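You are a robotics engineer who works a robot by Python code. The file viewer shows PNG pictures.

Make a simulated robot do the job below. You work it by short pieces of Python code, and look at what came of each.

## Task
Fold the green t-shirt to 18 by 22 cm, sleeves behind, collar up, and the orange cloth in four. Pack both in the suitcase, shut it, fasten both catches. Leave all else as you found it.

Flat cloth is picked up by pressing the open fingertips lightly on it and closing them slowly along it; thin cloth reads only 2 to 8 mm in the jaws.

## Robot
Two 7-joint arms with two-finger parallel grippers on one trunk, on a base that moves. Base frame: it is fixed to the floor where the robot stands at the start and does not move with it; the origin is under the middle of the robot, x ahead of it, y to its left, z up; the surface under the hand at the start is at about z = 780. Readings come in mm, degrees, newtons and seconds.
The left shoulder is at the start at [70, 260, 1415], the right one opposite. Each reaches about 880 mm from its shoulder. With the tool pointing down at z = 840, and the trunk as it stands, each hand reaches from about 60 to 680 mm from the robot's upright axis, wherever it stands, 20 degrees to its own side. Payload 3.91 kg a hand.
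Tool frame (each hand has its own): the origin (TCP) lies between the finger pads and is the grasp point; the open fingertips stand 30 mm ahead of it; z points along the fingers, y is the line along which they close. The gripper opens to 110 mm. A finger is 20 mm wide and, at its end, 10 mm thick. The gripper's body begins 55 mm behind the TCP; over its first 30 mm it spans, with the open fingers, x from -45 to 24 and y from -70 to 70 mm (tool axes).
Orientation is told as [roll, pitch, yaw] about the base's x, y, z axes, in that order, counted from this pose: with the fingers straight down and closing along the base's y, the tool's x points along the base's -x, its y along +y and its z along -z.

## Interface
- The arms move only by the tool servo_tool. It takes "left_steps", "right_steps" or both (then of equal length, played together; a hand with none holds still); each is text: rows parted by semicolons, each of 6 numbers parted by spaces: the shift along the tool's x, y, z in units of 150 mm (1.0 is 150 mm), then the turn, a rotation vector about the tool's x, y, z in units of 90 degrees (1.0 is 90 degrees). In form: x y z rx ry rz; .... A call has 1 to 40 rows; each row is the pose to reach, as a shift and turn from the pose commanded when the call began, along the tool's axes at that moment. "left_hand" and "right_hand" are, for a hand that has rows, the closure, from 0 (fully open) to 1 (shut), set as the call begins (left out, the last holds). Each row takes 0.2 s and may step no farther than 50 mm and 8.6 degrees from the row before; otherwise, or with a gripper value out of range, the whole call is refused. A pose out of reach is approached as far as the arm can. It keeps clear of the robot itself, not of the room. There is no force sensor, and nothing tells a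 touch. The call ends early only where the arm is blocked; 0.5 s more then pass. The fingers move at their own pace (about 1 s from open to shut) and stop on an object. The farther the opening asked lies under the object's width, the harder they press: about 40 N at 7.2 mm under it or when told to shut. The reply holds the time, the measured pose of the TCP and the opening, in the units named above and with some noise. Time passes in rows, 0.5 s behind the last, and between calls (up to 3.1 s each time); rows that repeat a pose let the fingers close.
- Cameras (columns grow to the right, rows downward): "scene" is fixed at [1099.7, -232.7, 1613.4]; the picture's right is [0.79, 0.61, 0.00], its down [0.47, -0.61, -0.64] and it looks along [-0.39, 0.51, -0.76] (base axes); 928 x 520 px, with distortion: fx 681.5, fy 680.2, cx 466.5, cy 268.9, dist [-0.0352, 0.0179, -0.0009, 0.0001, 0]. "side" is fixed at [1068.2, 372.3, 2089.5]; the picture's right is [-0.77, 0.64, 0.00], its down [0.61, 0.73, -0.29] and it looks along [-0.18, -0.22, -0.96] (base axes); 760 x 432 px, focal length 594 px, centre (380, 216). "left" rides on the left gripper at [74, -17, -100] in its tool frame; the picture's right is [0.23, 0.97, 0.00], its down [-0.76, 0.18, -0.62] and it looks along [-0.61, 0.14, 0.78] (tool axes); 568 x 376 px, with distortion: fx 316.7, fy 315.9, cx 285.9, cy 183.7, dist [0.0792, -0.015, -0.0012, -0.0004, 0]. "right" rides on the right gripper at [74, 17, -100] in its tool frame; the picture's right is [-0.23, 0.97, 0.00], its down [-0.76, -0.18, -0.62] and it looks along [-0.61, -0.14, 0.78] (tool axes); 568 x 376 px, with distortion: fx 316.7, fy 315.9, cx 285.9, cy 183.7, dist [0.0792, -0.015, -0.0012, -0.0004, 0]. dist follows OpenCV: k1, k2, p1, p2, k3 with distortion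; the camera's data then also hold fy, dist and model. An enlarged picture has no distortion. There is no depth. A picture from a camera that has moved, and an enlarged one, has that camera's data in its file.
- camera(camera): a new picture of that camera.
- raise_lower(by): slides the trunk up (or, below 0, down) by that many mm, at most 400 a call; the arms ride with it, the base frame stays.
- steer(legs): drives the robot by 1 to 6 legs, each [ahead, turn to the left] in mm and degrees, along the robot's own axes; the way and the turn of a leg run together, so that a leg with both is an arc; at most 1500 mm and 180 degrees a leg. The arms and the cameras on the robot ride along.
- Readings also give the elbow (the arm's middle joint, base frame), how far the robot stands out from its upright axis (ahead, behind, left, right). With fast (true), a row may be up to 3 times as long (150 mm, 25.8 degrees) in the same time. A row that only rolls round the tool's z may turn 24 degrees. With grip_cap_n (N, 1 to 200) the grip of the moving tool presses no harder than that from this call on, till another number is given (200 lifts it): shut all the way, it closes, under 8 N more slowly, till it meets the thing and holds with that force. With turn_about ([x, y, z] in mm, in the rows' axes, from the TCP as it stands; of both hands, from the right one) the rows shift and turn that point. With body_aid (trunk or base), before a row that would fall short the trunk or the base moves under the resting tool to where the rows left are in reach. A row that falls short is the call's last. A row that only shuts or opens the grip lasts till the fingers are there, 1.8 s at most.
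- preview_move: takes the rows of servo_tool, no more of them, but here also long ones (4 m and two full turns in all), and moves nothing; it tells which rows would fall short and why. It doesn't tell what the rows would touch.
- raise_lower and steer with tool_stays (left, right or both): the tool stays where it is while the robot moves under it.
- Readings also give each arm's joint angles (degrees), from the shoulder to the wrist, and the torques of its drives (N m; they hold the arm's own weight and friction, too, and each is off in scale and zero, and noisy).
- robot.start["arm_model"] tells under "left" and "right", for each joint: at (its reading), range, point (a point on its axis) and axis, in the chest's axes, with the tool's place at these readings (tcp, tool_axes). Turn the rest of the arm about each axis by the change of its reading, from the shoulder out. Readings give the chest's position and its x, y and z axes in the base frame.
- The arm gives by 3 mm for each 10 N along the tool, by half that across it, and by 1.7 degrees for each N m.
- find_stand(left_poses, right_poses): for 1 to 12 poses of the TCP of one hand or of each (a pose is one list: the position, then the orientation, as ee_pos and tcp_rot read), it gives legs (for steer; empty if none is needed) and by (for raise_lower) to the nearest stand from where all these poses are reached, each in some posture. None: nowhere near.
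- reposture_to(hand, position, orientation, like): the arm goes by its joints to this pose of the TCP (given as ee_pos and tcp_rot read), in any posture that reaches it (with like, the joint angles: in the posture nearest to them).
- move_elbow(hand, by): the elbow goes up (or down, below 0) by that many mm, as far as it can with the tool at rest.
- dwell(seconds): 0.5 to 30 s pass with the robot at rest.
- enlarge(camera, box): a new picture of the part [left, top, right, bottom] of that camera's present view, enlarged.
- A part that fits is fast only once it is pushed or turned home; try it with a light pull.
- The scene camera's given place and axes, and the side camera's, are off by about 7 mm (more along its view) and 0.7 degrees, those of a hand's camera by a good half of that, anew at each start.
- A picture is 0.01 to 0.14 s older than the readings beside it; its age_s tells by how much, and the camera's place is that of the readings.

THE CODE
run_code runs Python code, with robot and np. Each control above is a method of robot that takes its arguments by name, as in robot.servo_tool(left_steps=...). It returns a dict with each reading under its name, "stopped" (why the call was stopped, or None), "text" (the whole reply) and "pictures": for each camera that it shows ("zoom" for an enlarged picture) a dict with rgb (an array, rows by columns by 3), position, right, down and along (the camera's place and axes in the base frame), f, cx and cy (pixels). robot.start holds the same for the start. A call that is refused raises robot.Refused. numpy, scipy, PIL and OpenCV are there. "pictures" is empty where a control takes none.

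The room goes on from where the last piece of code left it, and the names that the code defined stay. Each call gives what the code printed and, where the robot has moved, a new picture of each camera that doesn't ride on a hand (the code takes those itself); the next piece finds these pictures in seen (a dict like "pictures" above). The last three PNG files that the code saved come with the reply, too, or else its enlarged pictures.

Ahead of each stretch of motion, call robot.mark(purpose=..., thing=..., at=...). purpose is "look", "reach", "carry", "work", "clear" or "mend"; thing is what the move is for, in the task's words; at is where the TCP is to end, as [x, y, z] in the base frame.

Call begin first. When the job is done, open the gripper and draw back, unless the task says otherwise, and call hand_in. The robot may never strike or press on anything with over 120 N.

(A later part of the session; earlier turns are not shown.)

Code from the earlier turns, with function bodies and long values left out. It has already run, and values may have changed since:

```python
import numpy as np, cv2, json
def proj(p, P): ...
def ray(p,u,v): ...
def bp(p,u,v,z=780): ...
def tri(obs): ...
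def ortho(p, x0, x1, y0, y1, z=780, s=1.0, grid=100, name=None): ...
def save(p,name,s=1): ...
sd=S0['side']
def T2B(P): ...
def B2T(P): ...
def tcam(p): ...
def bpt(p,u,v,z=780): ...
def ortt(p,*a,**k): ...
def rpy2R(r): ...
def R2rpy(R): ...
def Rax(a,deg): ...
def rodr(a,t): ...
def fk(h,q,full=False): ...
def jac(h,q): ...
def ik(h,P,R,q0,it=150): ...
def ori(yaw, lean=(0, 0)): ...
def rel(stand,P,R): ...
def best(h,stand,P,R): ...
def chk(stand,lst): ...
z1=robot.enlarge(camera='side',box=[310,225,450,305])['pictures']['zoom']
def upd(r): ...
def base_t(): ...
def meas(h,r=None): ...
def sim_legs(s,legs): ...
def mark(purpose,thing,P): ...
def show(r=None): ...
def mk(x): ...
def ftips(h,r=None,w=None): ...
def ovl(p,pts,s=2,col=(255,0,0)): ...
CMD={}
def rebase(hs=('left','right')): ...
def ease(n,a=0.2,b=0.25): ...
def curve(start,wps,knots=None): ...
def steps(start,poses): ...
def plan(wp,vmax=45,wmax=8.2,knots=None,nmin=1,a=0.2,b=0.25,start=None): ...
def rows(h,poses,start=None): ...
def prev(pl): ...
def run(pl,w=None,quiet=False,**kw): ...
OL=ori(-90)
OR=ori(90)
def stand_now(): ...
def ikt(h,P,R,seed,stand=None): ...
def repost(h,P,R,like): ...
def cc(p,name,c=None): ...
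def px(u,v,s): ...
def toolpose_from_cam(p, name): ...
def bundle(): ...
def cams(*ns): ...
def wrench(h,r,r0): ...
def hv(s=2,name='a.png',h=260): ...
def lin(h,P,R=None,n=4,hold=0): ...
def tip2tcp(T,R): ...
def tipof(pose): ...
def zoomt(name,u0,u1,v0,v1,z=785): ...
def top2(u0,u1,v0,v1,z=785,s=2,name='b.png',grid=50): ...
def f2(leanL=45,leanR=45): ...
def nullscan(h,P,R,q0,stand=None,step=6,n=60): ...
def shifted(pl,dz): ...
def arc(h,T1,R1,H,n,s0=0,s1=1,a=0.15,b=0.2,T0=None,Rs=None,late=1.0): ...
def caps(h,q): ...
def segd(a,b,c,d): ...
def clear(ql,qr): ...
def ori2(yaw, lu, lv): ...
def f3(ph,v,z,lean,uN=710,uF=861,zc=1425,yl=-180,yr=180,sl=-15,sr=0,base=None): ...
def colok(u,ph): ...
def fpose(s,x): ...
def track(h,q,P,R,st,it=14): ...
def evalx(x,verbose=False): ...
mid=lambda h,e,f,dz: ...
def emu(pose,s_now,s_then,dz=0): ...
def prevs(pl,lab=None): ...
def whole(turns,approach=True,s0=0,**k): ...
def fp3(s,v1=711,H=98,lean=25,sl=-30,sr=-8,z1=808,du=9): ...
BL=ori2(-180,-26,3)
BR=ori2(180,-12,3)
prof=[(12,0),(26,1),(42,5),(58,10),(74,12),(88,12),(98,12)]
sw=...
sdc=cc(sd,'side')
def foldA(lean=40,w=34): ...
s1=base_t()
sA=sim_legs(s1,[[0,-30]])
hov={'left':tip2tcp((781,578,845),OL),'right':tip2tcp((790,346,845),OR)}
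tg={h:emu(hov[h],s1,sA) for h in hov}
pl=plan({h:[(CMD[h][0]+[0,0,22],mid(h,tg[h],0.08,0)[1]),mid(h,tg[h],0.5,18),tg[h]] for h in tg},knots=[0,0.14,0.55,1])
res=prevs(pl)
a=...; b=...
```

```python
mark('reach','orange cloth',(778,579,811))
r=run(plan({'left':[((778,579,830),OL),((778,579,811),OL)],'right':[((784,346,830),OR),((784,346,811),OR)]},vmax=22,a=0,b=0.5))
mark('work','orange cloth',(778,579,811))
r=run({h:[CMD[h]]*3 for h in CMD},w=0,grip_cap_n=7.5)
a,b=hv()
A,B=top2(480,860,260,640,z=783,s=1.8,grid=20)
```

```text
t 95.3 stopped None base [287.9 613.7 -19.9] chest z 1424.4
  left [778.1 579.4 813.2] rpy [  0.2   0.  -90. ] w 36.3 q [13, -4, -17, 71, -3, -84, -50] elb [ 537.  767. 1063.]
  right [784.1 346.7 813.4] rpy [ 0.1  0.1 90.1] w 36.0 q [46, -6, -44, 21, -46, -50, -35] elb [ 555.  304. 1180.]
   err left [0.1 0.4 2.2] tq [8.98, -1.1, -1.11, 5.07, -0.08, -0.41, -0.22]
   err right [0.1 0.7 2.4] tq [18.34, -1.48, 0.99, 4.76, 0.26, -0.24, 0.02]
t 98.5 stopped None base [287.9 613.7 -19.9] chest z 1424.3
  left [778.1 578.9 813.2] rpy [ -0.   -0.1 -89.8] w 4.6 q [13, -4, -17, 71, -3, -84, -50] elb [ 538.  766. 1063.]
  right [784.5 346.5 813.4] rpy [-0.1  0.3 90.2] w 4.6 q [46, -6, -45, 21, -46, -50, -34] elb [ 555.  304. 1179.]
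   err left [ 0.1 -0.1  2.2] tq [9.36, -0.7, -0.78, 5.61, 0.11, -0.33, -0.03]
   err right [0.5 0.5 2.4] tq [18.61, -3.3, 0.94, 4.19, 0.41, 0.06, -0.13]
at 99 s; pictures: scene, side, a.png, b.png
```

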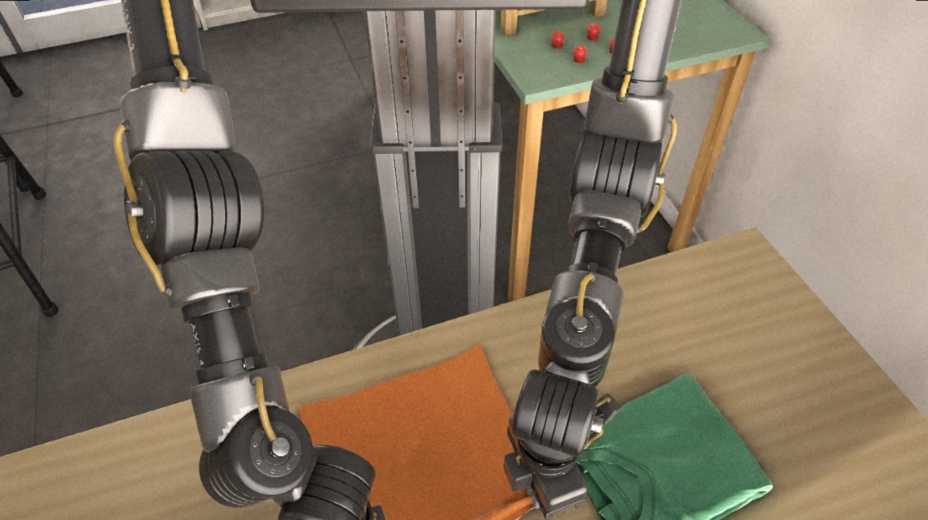

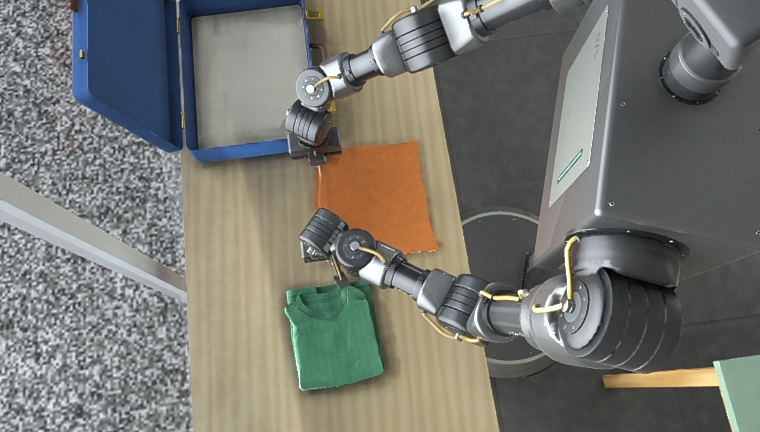

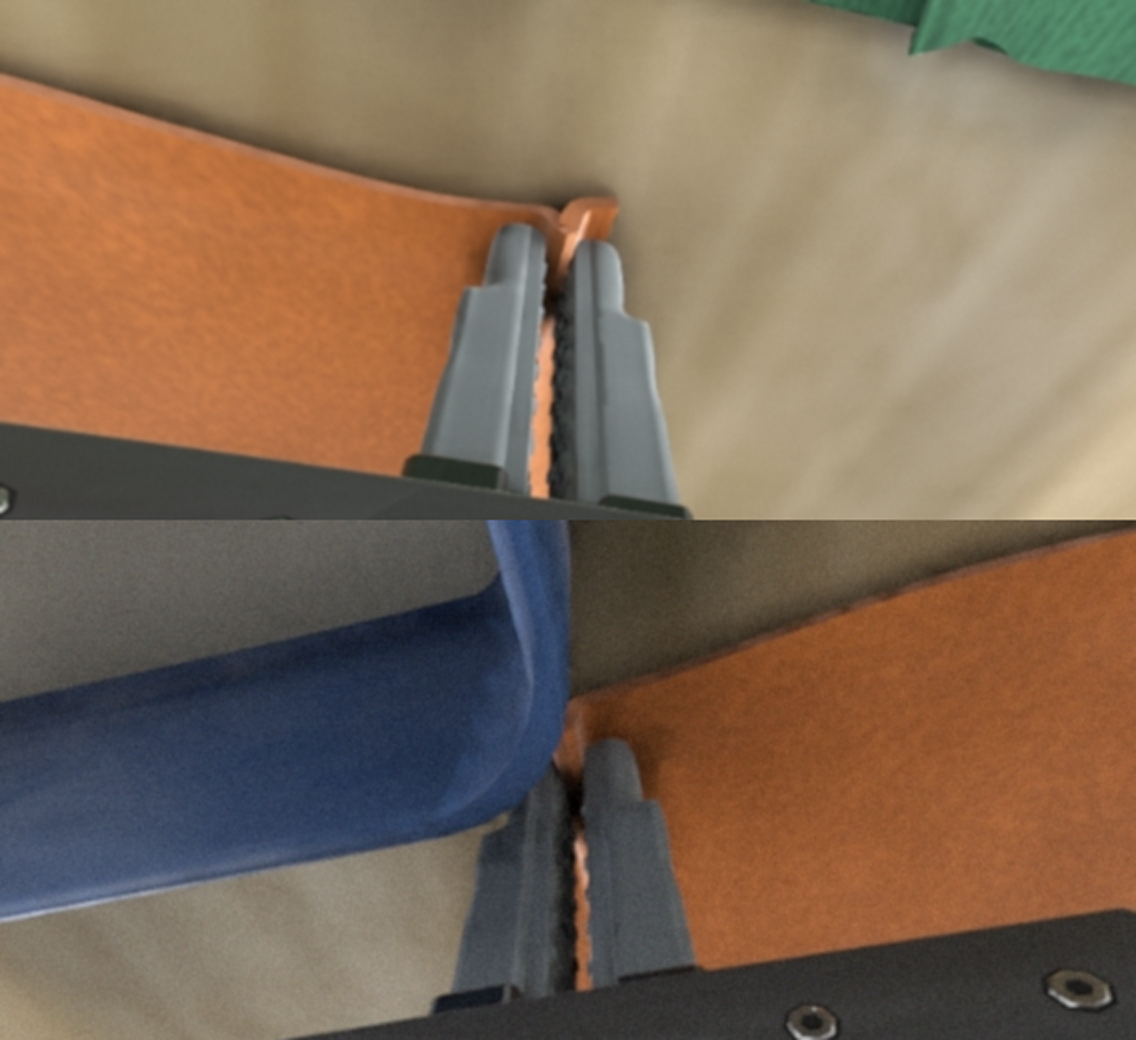

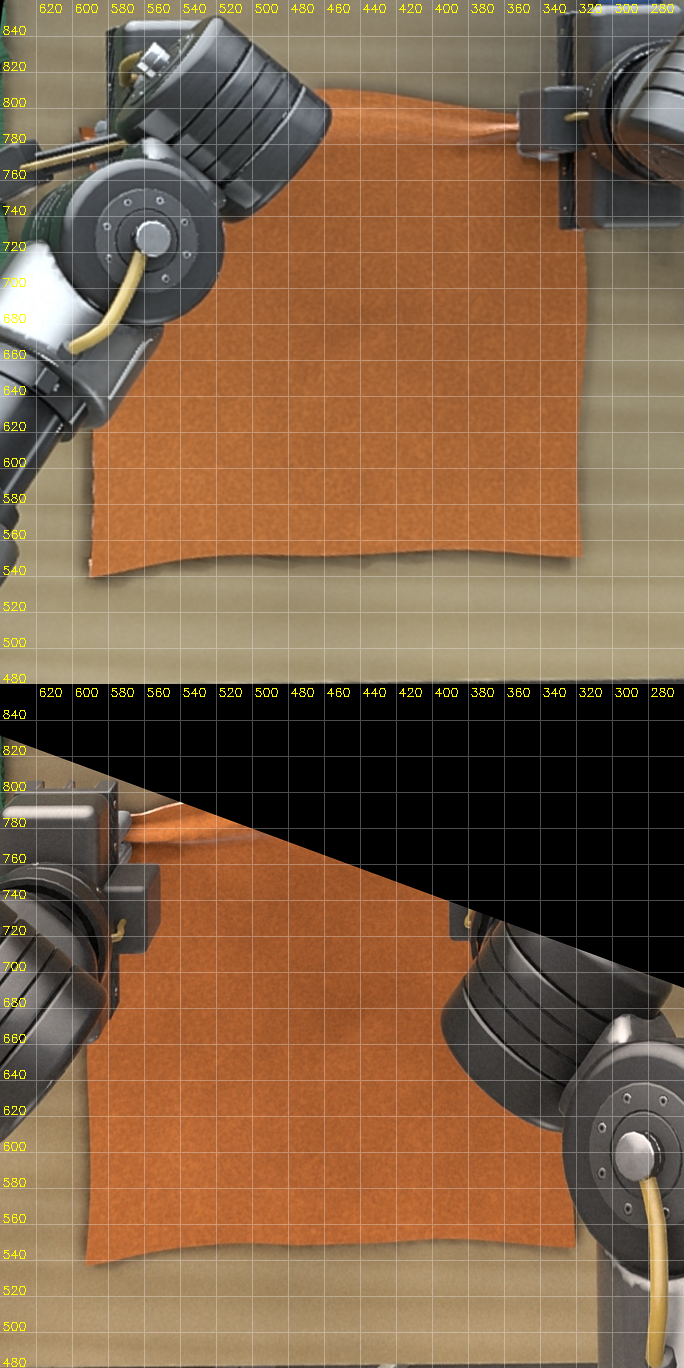

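```python
pl={'left':arc('left',(586,575,799),ori(-90,(-45,0)),72,14),'right':arc('right',(592,342,799),ori(90,(-45,0)),72,14)}
rel_={h:[tip2tcp(tipof(pl[h][-1])+d,ori(-90 if h=='left' else 90,(-l,0))) for d,l in(([0,0,2],45),([-6,0,3],43),([-18,0,4],39),([-33,0,6],34),([-48,0,14],28),([-58,0,28],22))] for h in pl}
res=prevs({h:pl[h]+rel_[h] for h in pl}); print(res)
if res=='ok':
    mark('work','orange cloth',pl['left'][-1][0])
    r=run(pl,w=0,grip_cap_n=15); a,b=hv()
    A,B=top2(480,760,280,640,z=785,s=2.2,grid=20)
```

```text
ok
t 101.8 stopped None base [288.  613.6 -19.9] chest z 1424.5
  left [565.  574.4 820.9] rpy [ 44.8  -0.1 -90. ] w 4.2 q [36, 2, -131, 89, 10, -102, 46] elb [ 633.  757. 1105.]
  right [570.4 341.8 820.2] rpy [-45.   -0.1  90.1] w 4.0 q [12, 35, -88, 97, 38, -38, -50] elb [ 269.  143. 1104.]
   err left [ 0.2 -0.6  0.7] tq [7.41, -2.19, 2.74, 5.54, 0.38, -0.58, -0.23]
   err right [-0.4 -0.2 -0. ] tq [6.32, 4.43, 3.16, 6.73, 0.8, 0.51, -0.14]
at 102 s; pictures: scene, side, a.png, b.png
```

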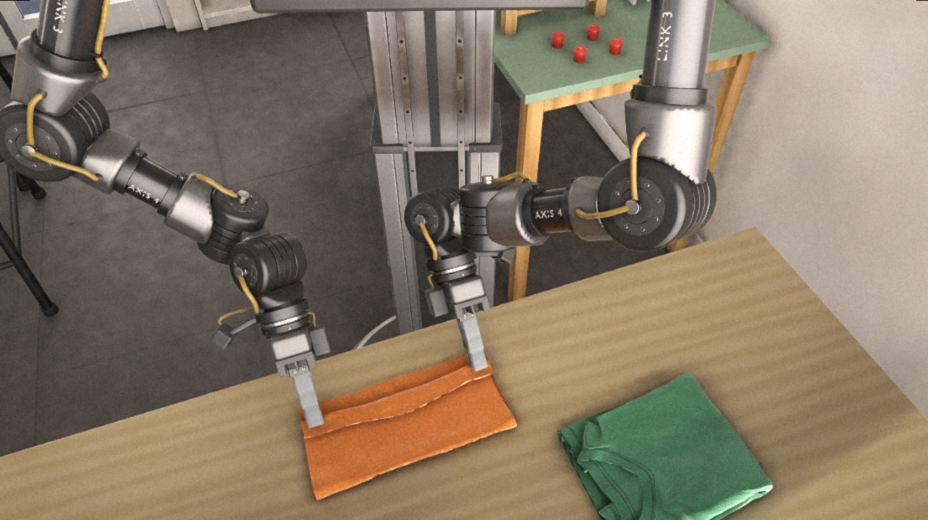

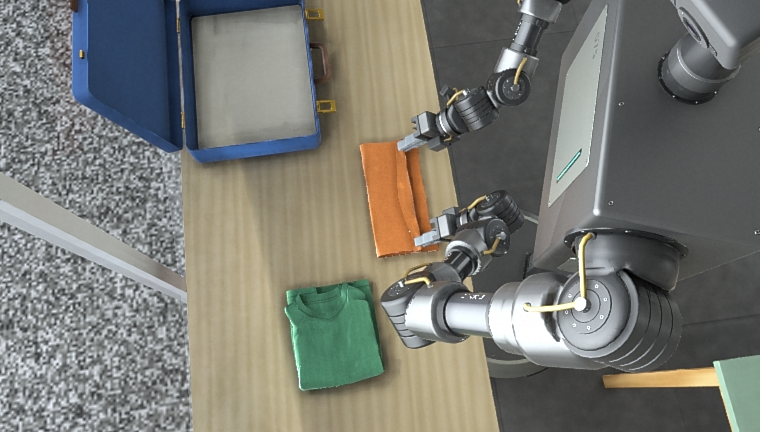

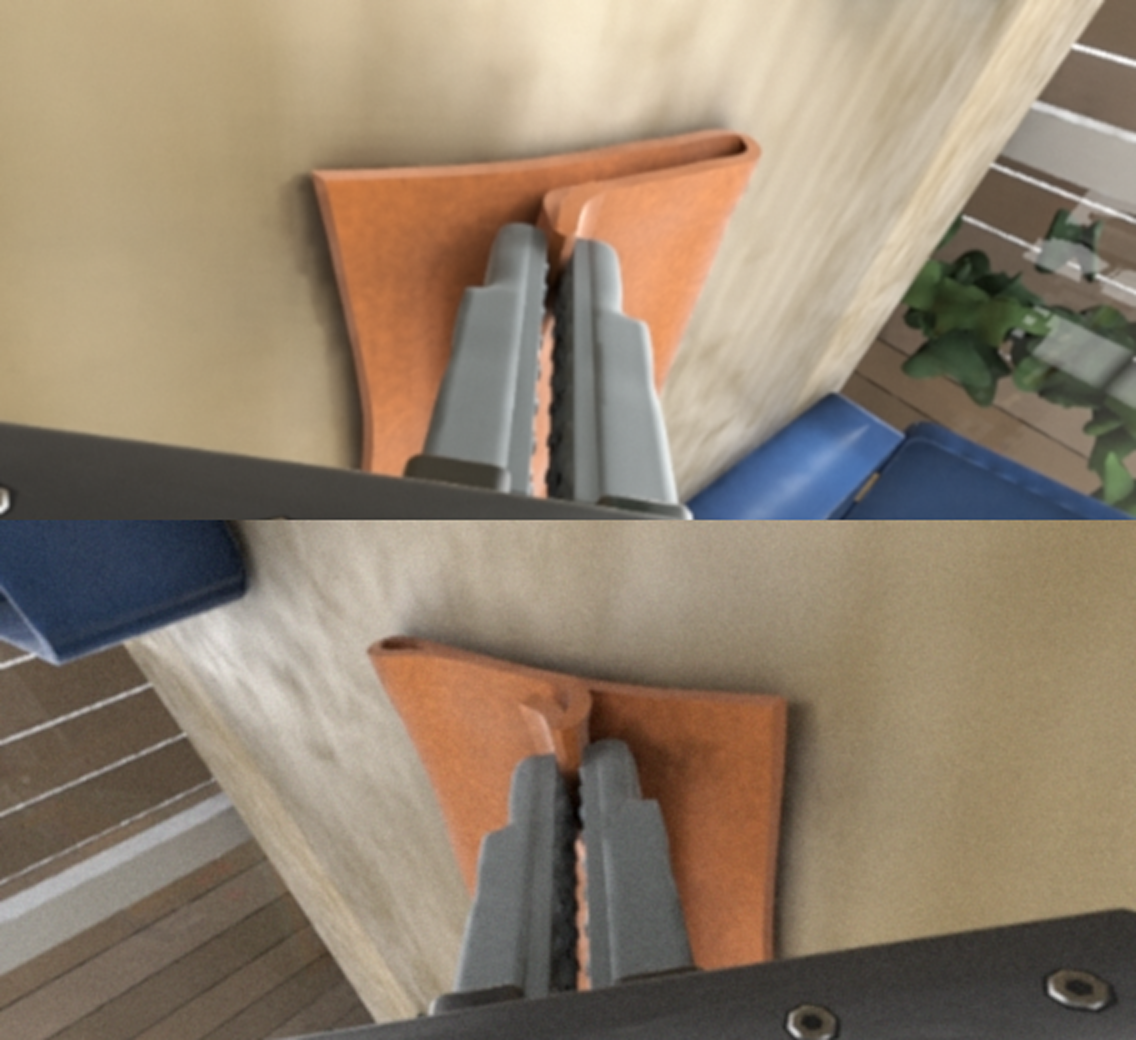

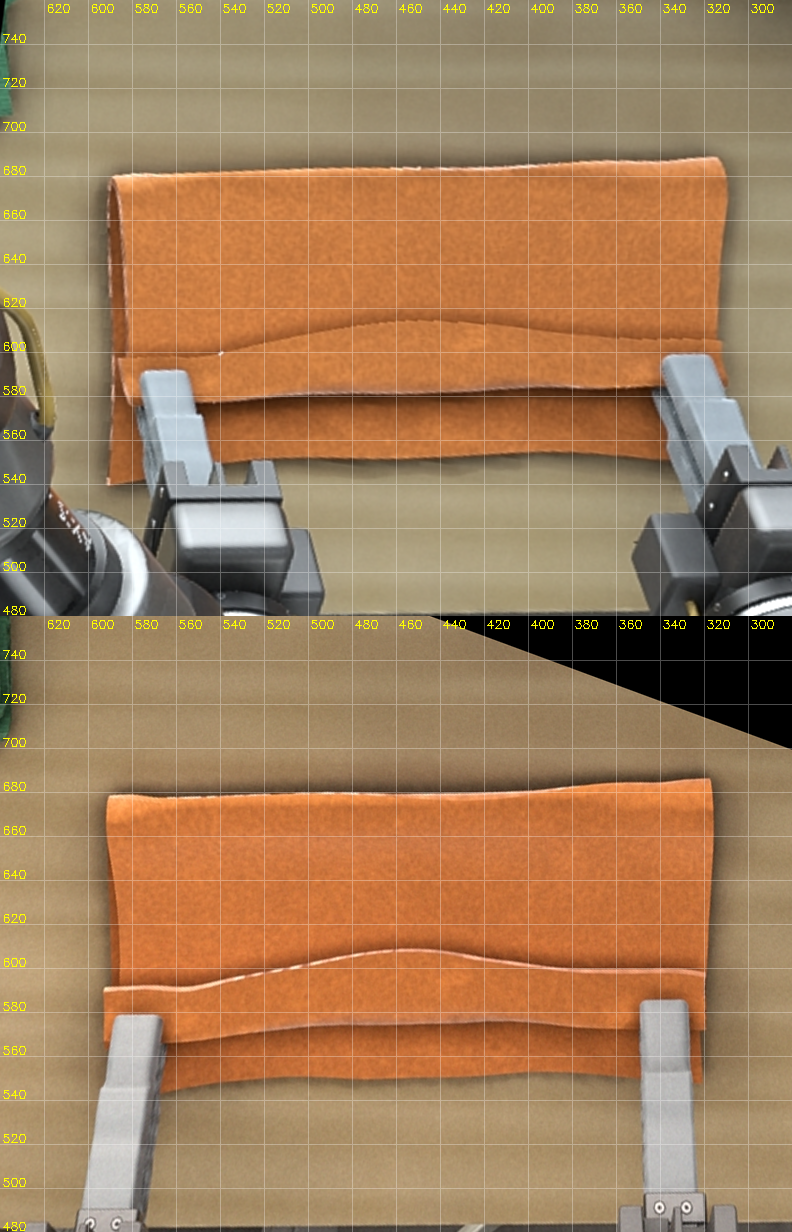

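```python
yw={'left':-90,'right':90}
pl={h:[tip2tcp(tipof(CMD[h])+d,ori(yw[h],(-l,0))) for d,l in(([0,0,5],38),([-1,0,9],30),([-2,0,12],22),([-3,0,14],14),([-3,0,15],6))] for h in yw}
res=prevs(pl); print(res)
if res=='ok':
    mark('clear','orange cloth',pl['left'][-1][0])
    r=run(pl,w=30); a,b=hv()
    A,B=top2(480,760,280,640,z=785,s=2.2,grid=20)
```

```text
ok
t 103.6 stopped None base [287.9 613.7 -19.9] chest z 1424.1
  left [580.5 575.1 843.9] rpy [  5.9   0.  -90. ] w 30.1 q [-1, 10, -53, 102, -1, -91, -16] elb [ 470.  873. 1047.]
  right [585.9 341.7 844.2] rpy [-6.2 -0.1 89.9] w 30.1 q [20, 21, -48, 93, -80, -63, 17] elb [ 365.  188. 1093.]
   err left [0.6 0.1 0.1] tq [3.3, -0.82, -0.08, 7.34, 0.18, -0.13, -0.15]
   err right [ 0.1 -0.3  0.4] tq [12.09, 1.01, 3.95, 6.44, 0.01, -0.11, -0.08]
at 104 s; pictures: scene, side, a.png, b.png
```

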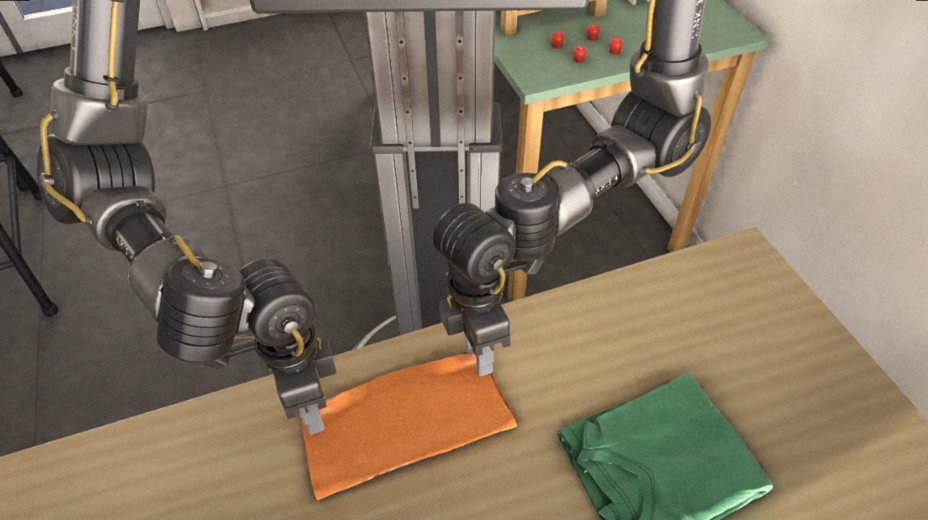

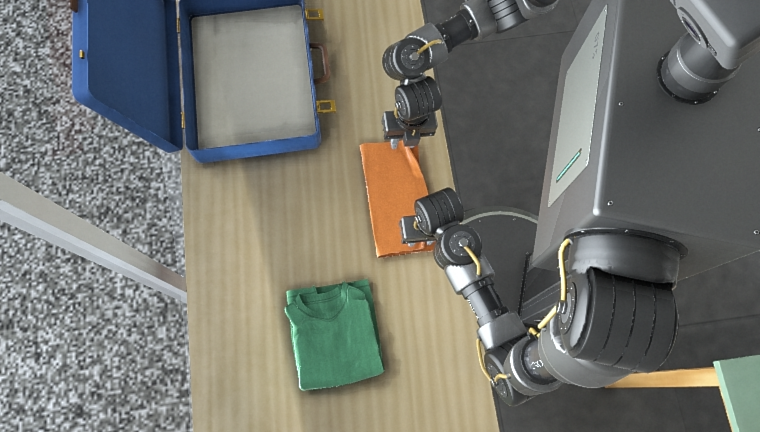

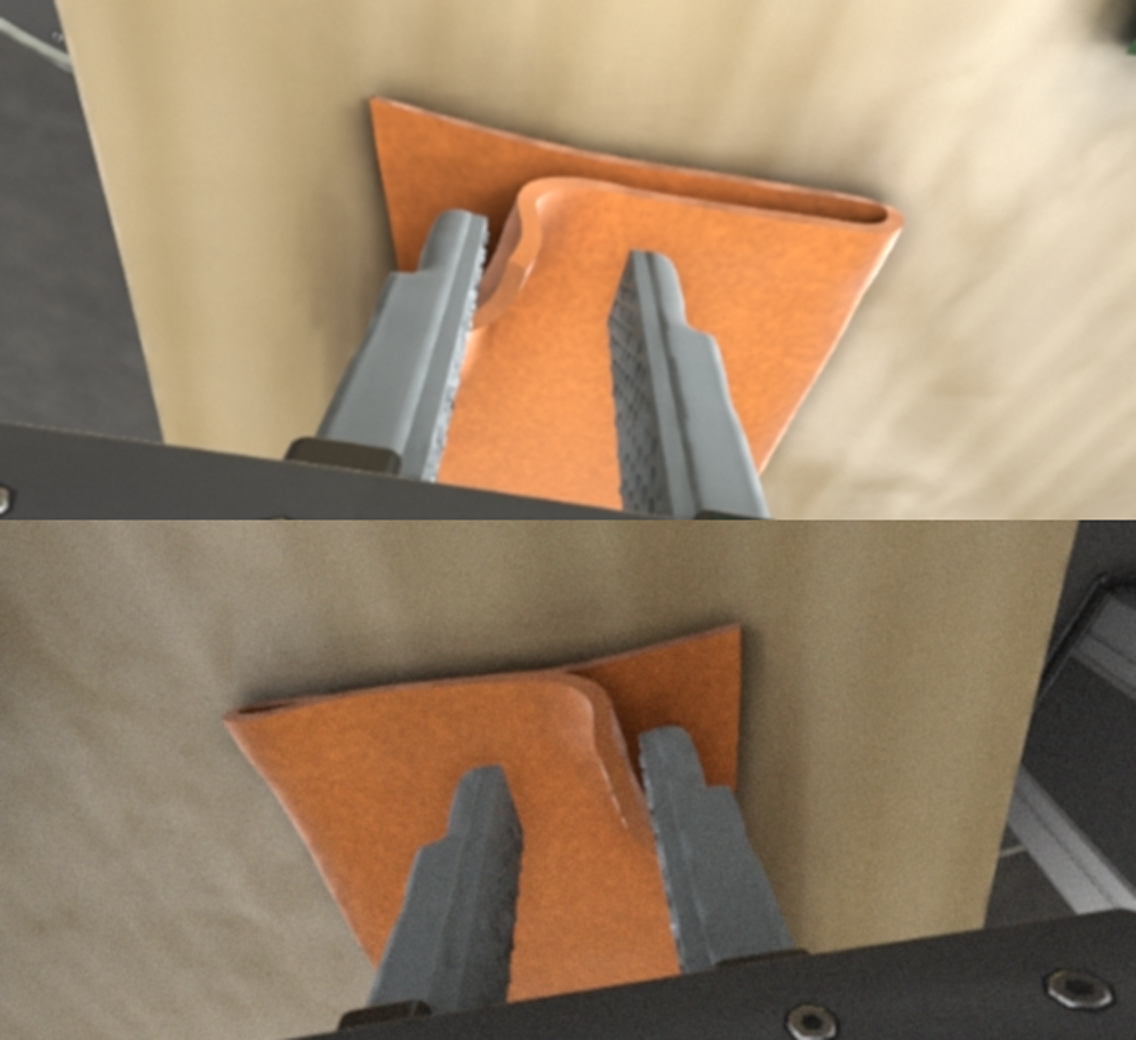

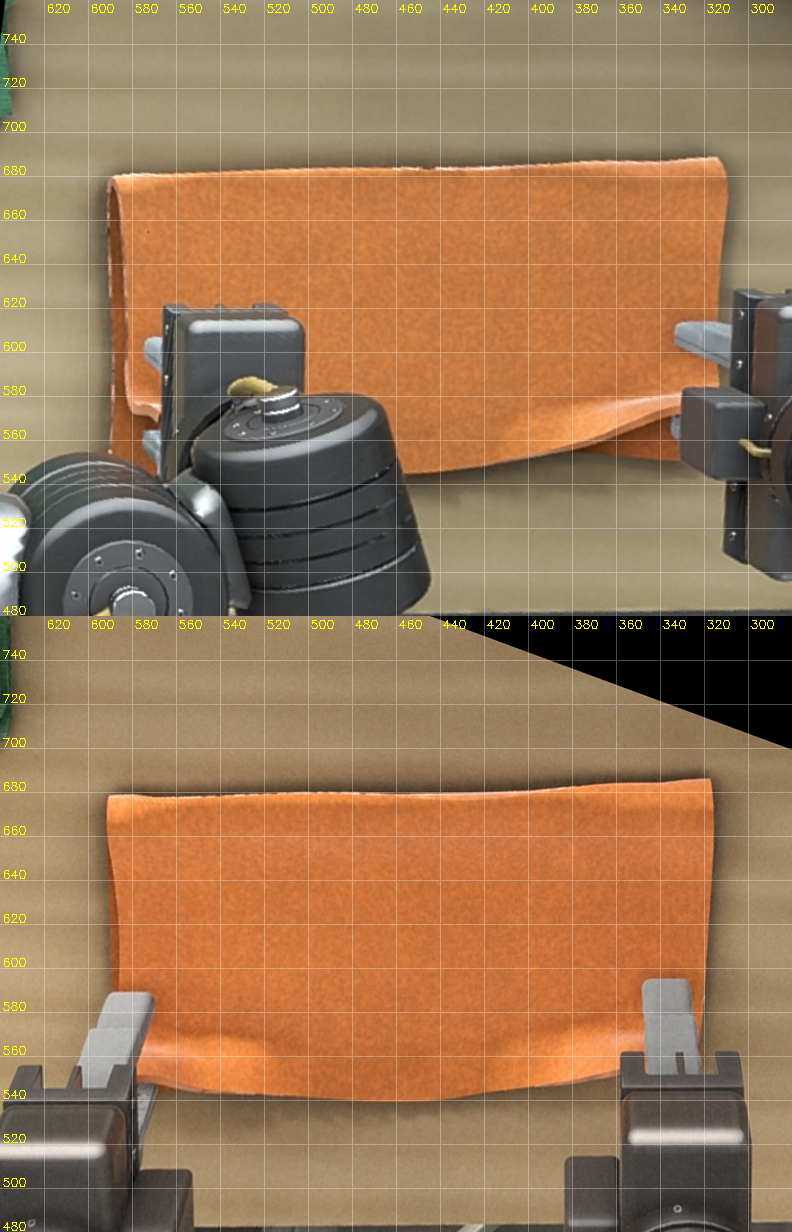

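```python
s1=base_t(); sB=sim_legs(s1,[[0,53]])
def foldB(yaw,lean=40):
    R_=ori2(yaw,0,4)
    l=[tip2tcp((616,566,835),R_),tip2tcp((616,566,784),R_)]
    l+=arc('right',(620,358,805),ori2(yaw,0,-lean),75,8,T0=(616,566,784),Rs=R_)
    l+=[tip2tcp((620,358-d,805+dz),ori2(yaw,0,-ln)) for d,dz,ln in((0,8,25),(3,14,5),(40,25,5))]
    return l
TL=tipof(CMD['left']);TR=tipof(CMD['right'])
for yaw in(180,0):
    f=[emu(p,s1,sB) for p in foldB(yaw)]
    wl=[tip2tcp(TL+[-32,0,4],ori(-90,(-4,0))),tip2tcp(TL+[-45,45,45],ori(-90,(-8,0)))]
    wr=[tip2tcp(TR+[-32,0,4],ori(90,(-4,0))),f[0]]
    ap=plan({'left':wl,'right':wr},knots=[0,0.25,1])
    print(yaw,len(ap['left']),f[0][0].round(),prevs({'left':ap['left']+[ap['left'][-1]]*len(f),'right':ap['right']+f}))
```

```text
180 8 [449. 324. 865.] ok
Traceback (most recent call last):
  File "code62", line 15, in <module>
    print(yaw,len(ap['left']),f[0][0].round(),prevs({'left':ap['left']+[ap['left'][-1]]*len(f),'right':ap['right']+f}))
                                              ~~~~~^^^^^^^^^^^^^^^^^^^^^^^^^^^^^^^^^^^^^^^^^^^^^^^^^^^^^^^^^^^^^^^^^^^
  File "code39", line 24, in prevs
    r=robot.preview_move(**{h+'_steps':rows(h,p) for h,p in pl.items()}); t=r['text']; o=[]
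Refused: the rows must be a list of 1 to 40 entries
at 104 s; pictures: scene, side
```

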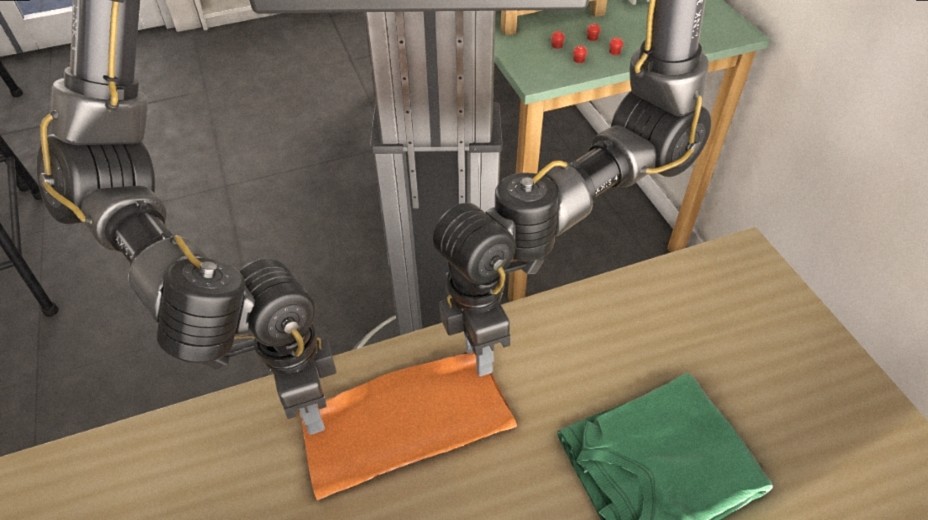

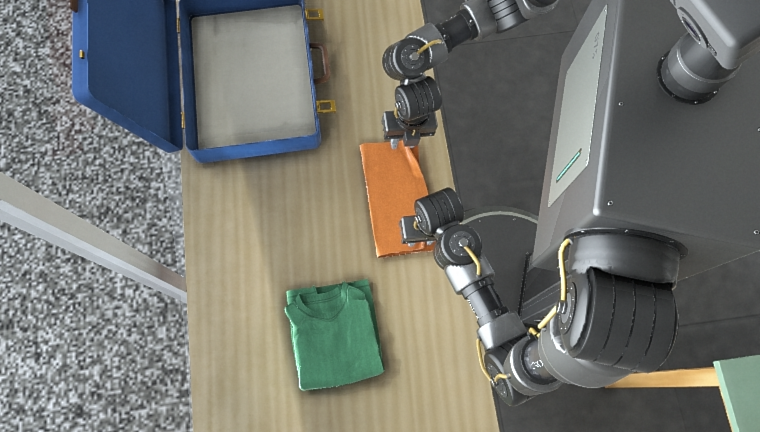

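```python
f=[emu(p,s1,sB) for p in foldB(180)]
wl=[tip2tcp(TL+[-32,0,4],ori(-90,(-4,0))),tip2tcp(TL+[-45,45,45],ori(-90,(-8,0)))]
wr=[tip2tcp(TR+[-32,0,4],ori(90,(-4,0))),f[0]]
ap=plan({'left':wl,'right':wr},knots=[0,0.3,1],vmax=35)
mark('clear','orange cloth',f[0][0])
r=run(ap,w=40)
mark('reach','orange cloth',(616,566,865))
r=upd(robot.steer(legs=[[0,53]])); rebase(); show()
a,b=hv()
A,B=top2(480,760,280,640,z=785,s=2.2,grid=20)
save(ortt(b,520,720,500,640,z=785,s=4,grid=20),'c.png')
```

```text
t 105.6 stopped None base [287.9 613.7 -19.9] chest z 1424.4
  left [533.5 620.3 889. ] rpy [  7.8   0.1 -90. ] w 40.2 q [0, 20, -66, 118, 3, -99, -6] elb [ 491.  930. 1060.]
  right [449.  323.5 865.7] rpy [  4.    0.2 127.2] w 40.0 q [40, 33, -94, 114, -81, -50, 23] elb [ 407.  106. 1166.]
   err left [-0.3  0.3  0.3] tq [1.53, 0.64, 0.25, 6.95, 0.14, -0.2, -0.18]
   err right [ 0.1 -0.8  0.8] tq [11.53, 2.6, 4.02, 5.1, -0.18, 0.03, 0.04]
t 108.3 stopped None base [292.9 616.4  33.6] chest z 1424.4
  left [431.2 813.9 888.4] rpy [  7.8   0.1 -36.8] w 40.2 q [0, 20, -66, 117, 3, -99, -6] elb [ 158.  965. 1060.]
  right [617.6 569.  865.1] rpy [   4.1    0.1 -179.8] w 40.0 q [40, 33, -94, 113, -81, -49, 23] elb [ 767.  404. 1166.]
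at 108 s; pictures: scene, side, a.png, b.png, c.png
```

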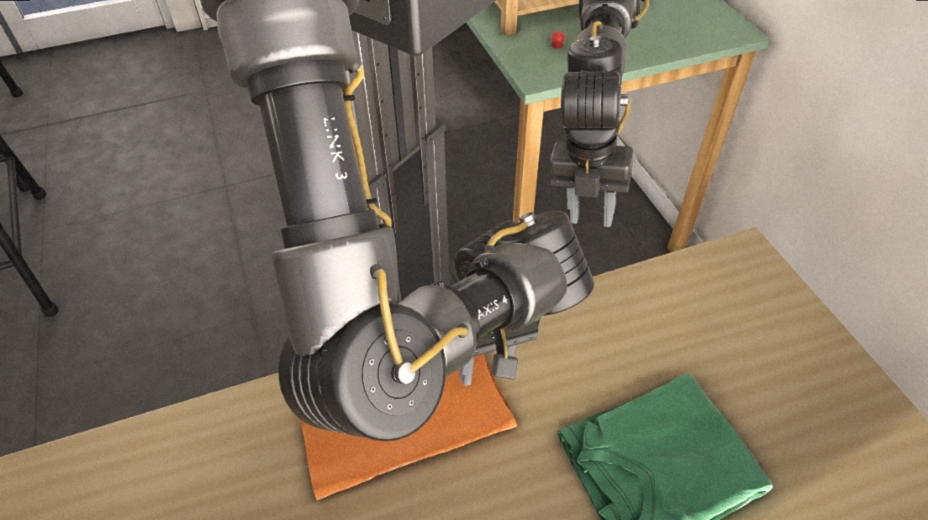

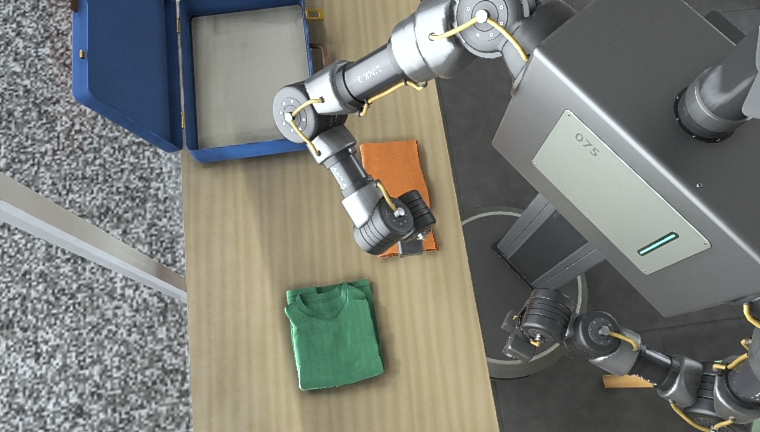

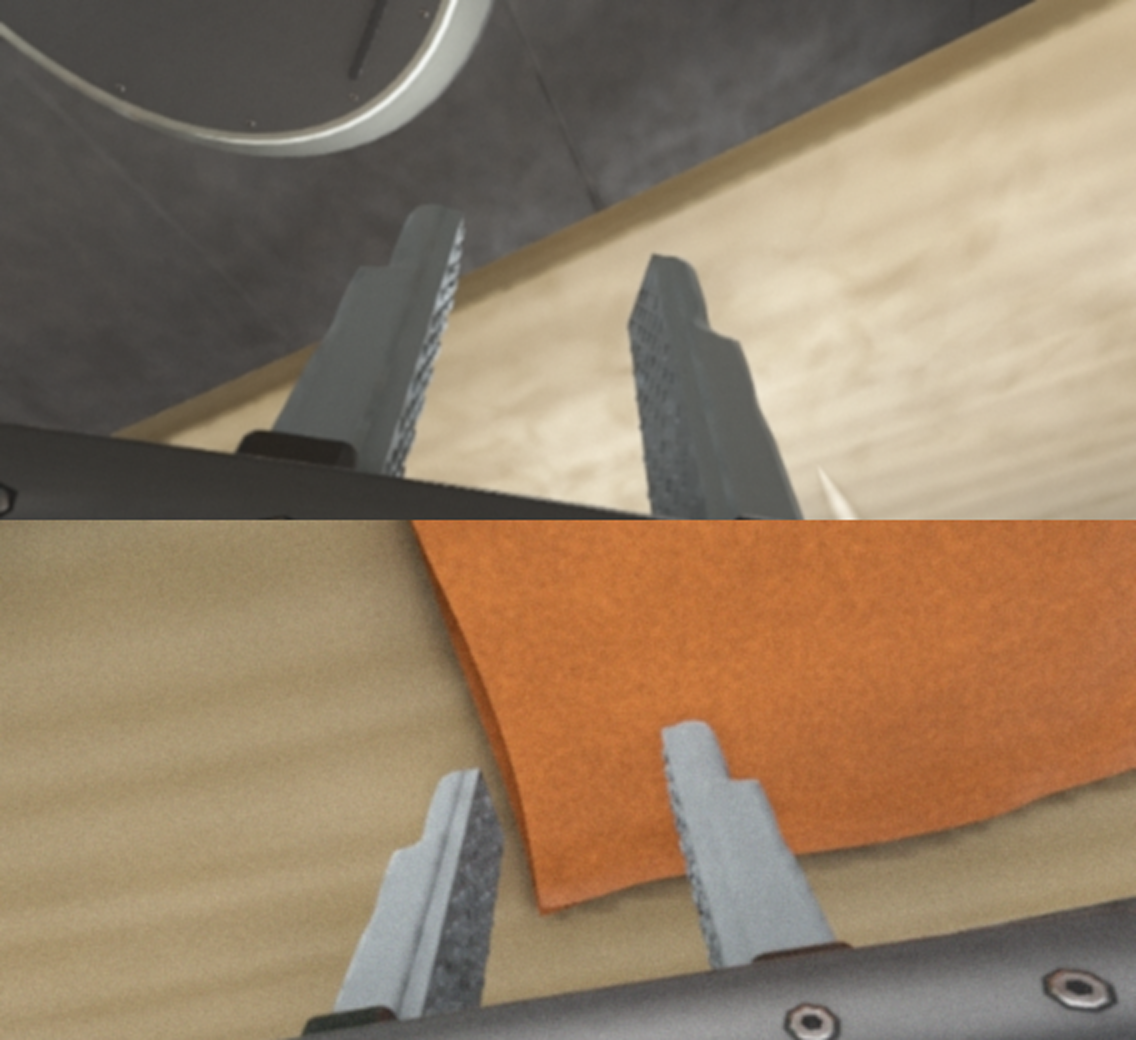

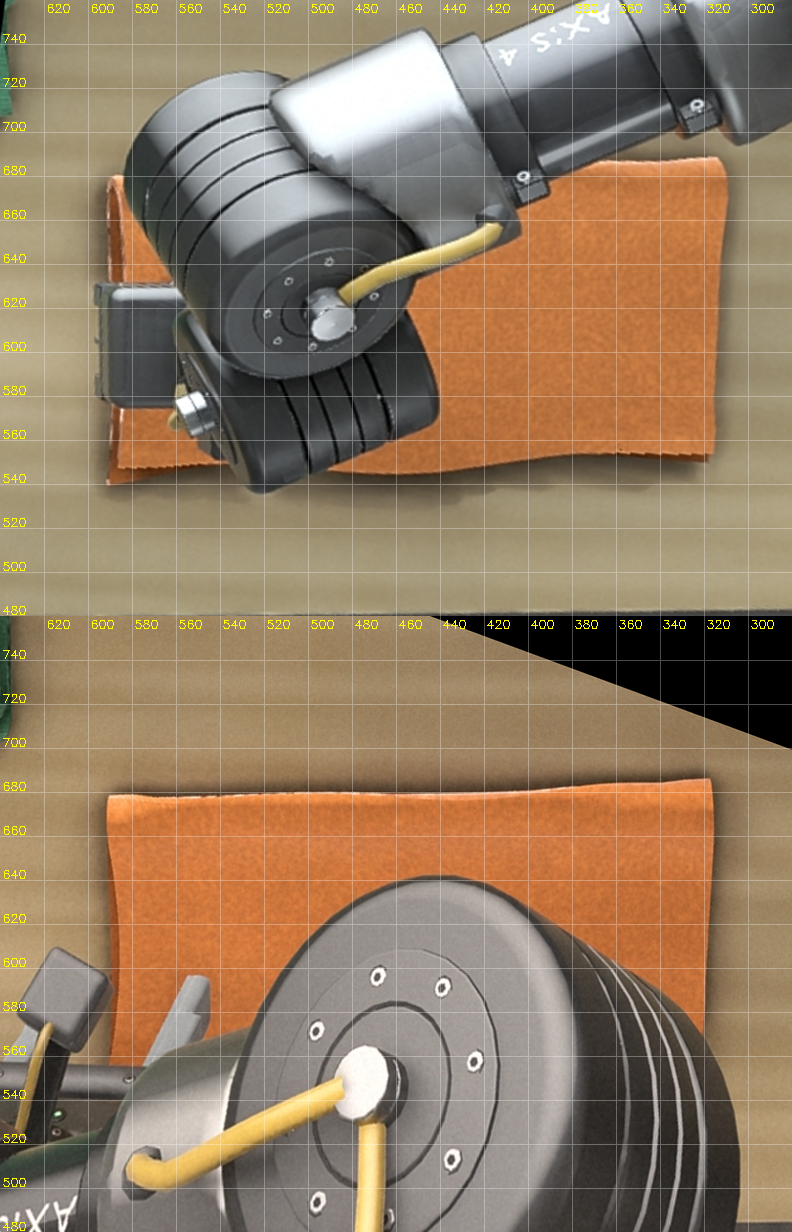

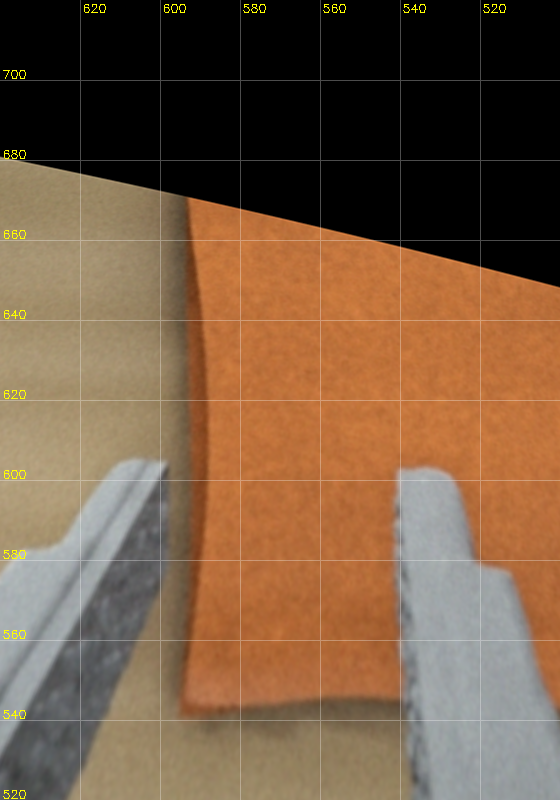

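```python
GB=ori2(180,0,4)
g=tip2tcp((612,569.3,782.5),GB)
mark('reach','orange cloth',g[0])
r=run(plan({'right':[tip2tcp((612,569.3,800),GB),g]},vmax=22,a=0,b=0.5))
b0_,=cams('right')
mark('work','orange cloth',g[0])
r=run({'right':[CMD['right']]*3},w=0,grip_cap_n=7.5)
b,=cams('right')
save(np.vstack([b0_['rgb'][:260],b['rgb'][:260]]),'a.png',2)
A,B=top2(480,760,280,640,z=785,s=2.2,grid=20)
```

```text
t 109.4 stopped None base [292.9 616.4  33.6] chest z 1424.6
  left [430.9 813.8 888.5] rpy [  7.8   0.1 -36.8] w 40.2 q [0, 20, -66, 117, 3, -98, -6] elb [ 158.  964. 1060.]
  right [612.1 571.5 814.3] rpy [   4.1    0.2 -179.7] w 40.0 q [37, 32, -98, 103, -65, -50, 8] elb [ 755.  403. 1154.]
   err right [0.1 0.1 1.9] tq [9.29, 3.29, 3.61, 4.13, 0.11, -0.06, -0.04]
t 112.6 stopped None base [292.9 616.4  33.6] chest z 1424.4
  left [430.9 813.6 888.6] rpy [  7.8   0.1 -36.7] w 40.2 q [0, 20, -66, 117, 3, -99, -6] elb [ 158.  964. 1060.]
  right [612.1 570.8 814.6] rpy [   4.1   -0.2 -179.7] w 10.0 q [37, 32, -98, 103, -65, -50, 8] elb [ 755.  402. 1154.]
   err right [ 0.1 -0.6  2.2] tq [10.21, 2.62, 3.76, 3.74, 0.52, -0.13, -0.11]
at 113 s; pictures: scene, side, a.png, b.png
```

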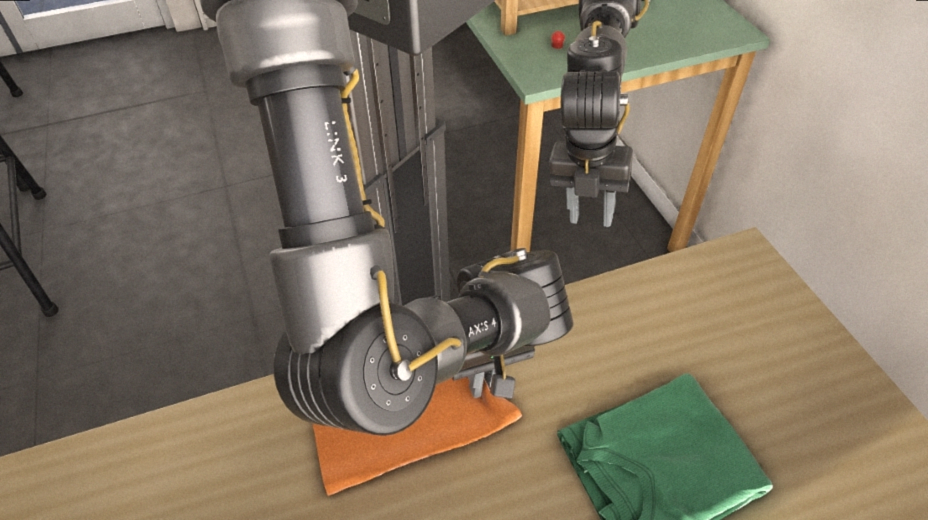

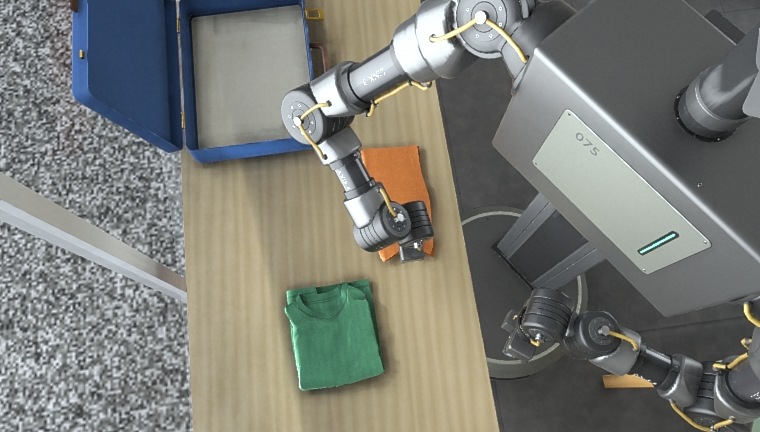

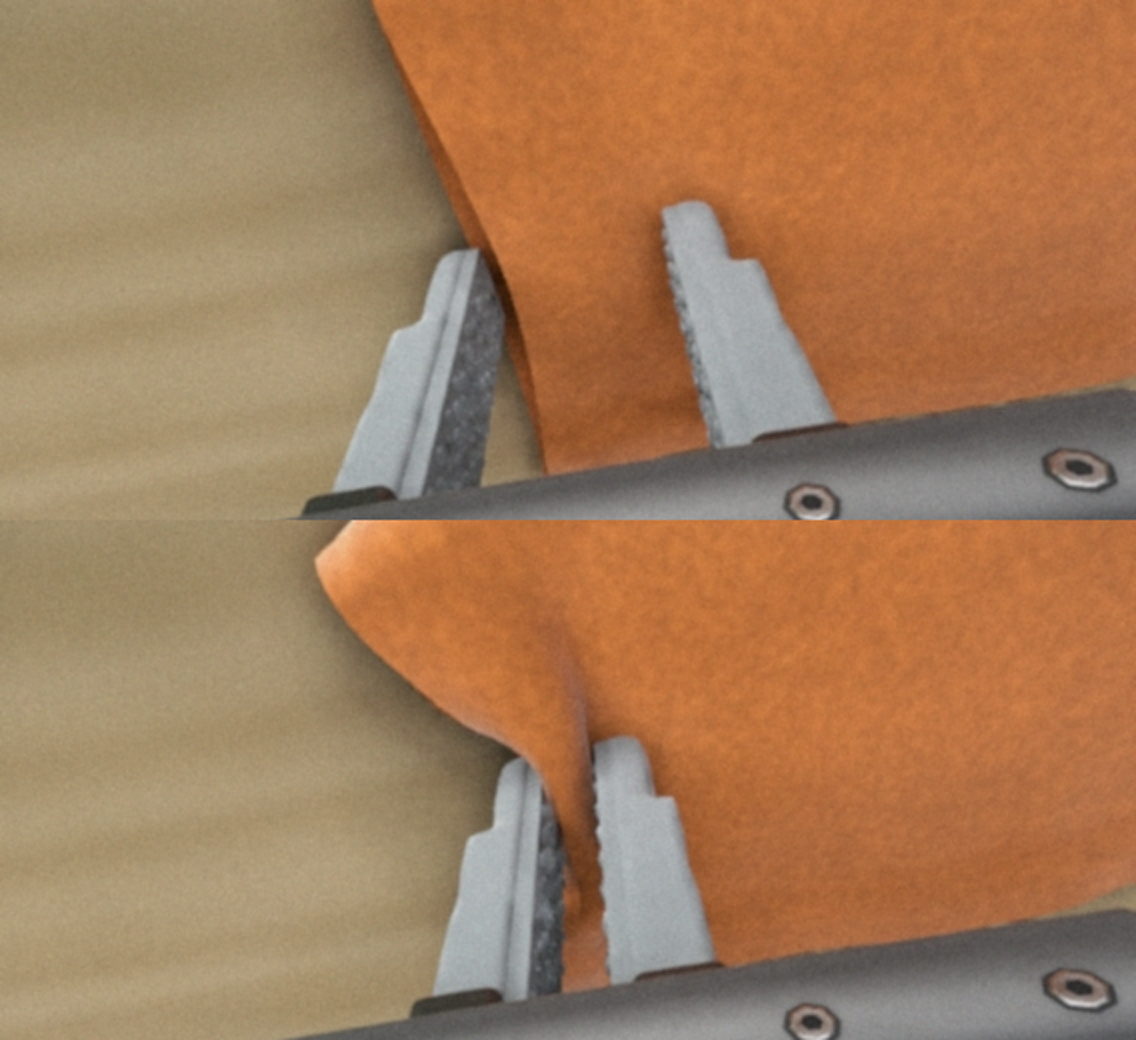

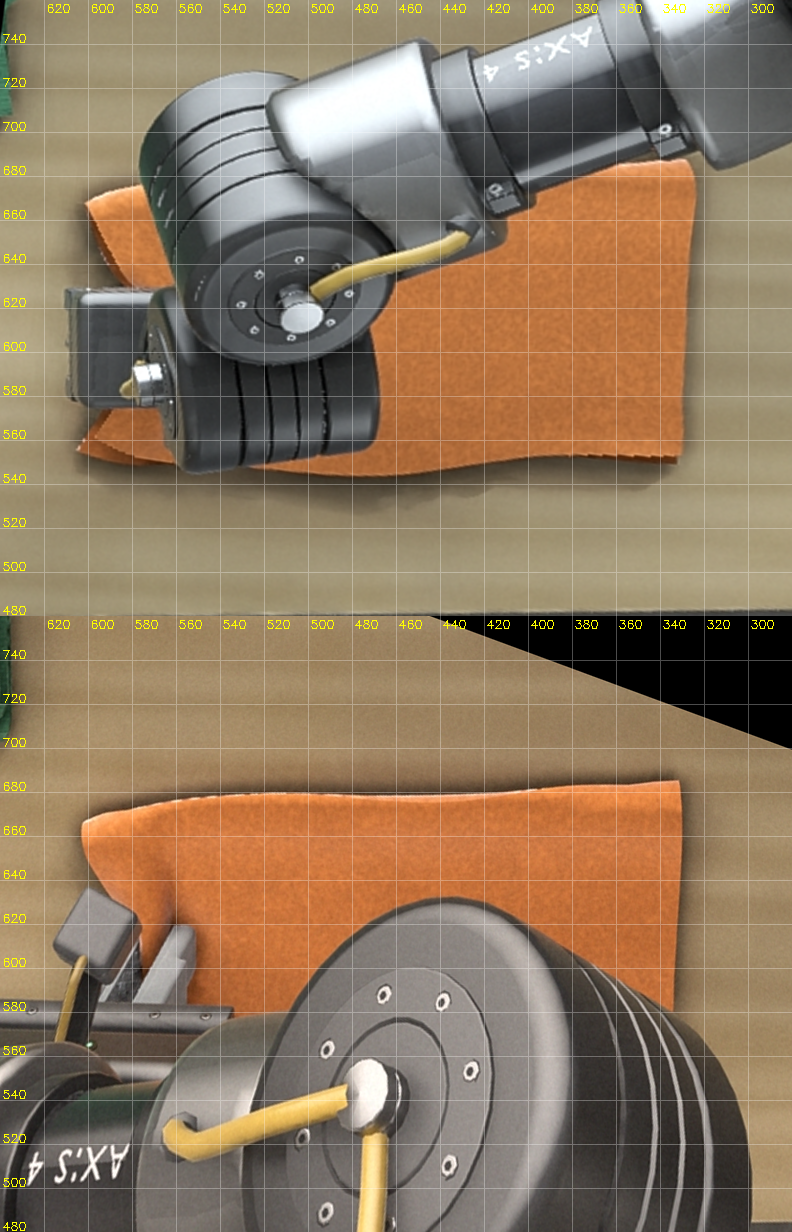

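```python
pl={'right':arc('right',(618,369,806),ori2(180,0,-45),72,14)}
rl=[tip2tcp(np.array([618,369,806.])+d,ori2(180,0,-l)) for d,l in(([0,0,5],38),([0,-1,9],30),([0,-2,12],22),([0,-3,14],14),([0,-3,15],6),([0,-40,22],4))]
res=prevs({'right':pl['right']+rl}); print(res)
if res=='ok':
    mark('work','orange cloth',pl['right'][-1][0])
    r=run(pl,w=0,grip_cap_n=15); b,=cams('right'); save(b['rgb'][:260],'a.png',2)
    A,B=top2(500,740,280,540,z=788,s=2.8,grid=20)
```

```text
ok
t 116.0 stopped None base [292.9 616.4  33.6] chest z 1423.9
  left [431.3 813.6 888.5] rpy [  7.8   0.2 -36.7] w 40.2 q [0, 20, -66, 118, 3, -99, -6] elb [ 158.  964. 1059.]
  right [617.6 347.3 827.7] rpy [ -45.1    0.1 -179.9] w 6.1 q [0, 67, -101, 89, 35, 17, -58] elb [ 673.  152. 1251.]
   err right [-0.4 -0.4  0.5] tq [-1.38, 16.43, -0.56, 3.48, 0.73, 0.45, -0.15]
at 116 s; pictures: scene, side, a.png, b.png
```

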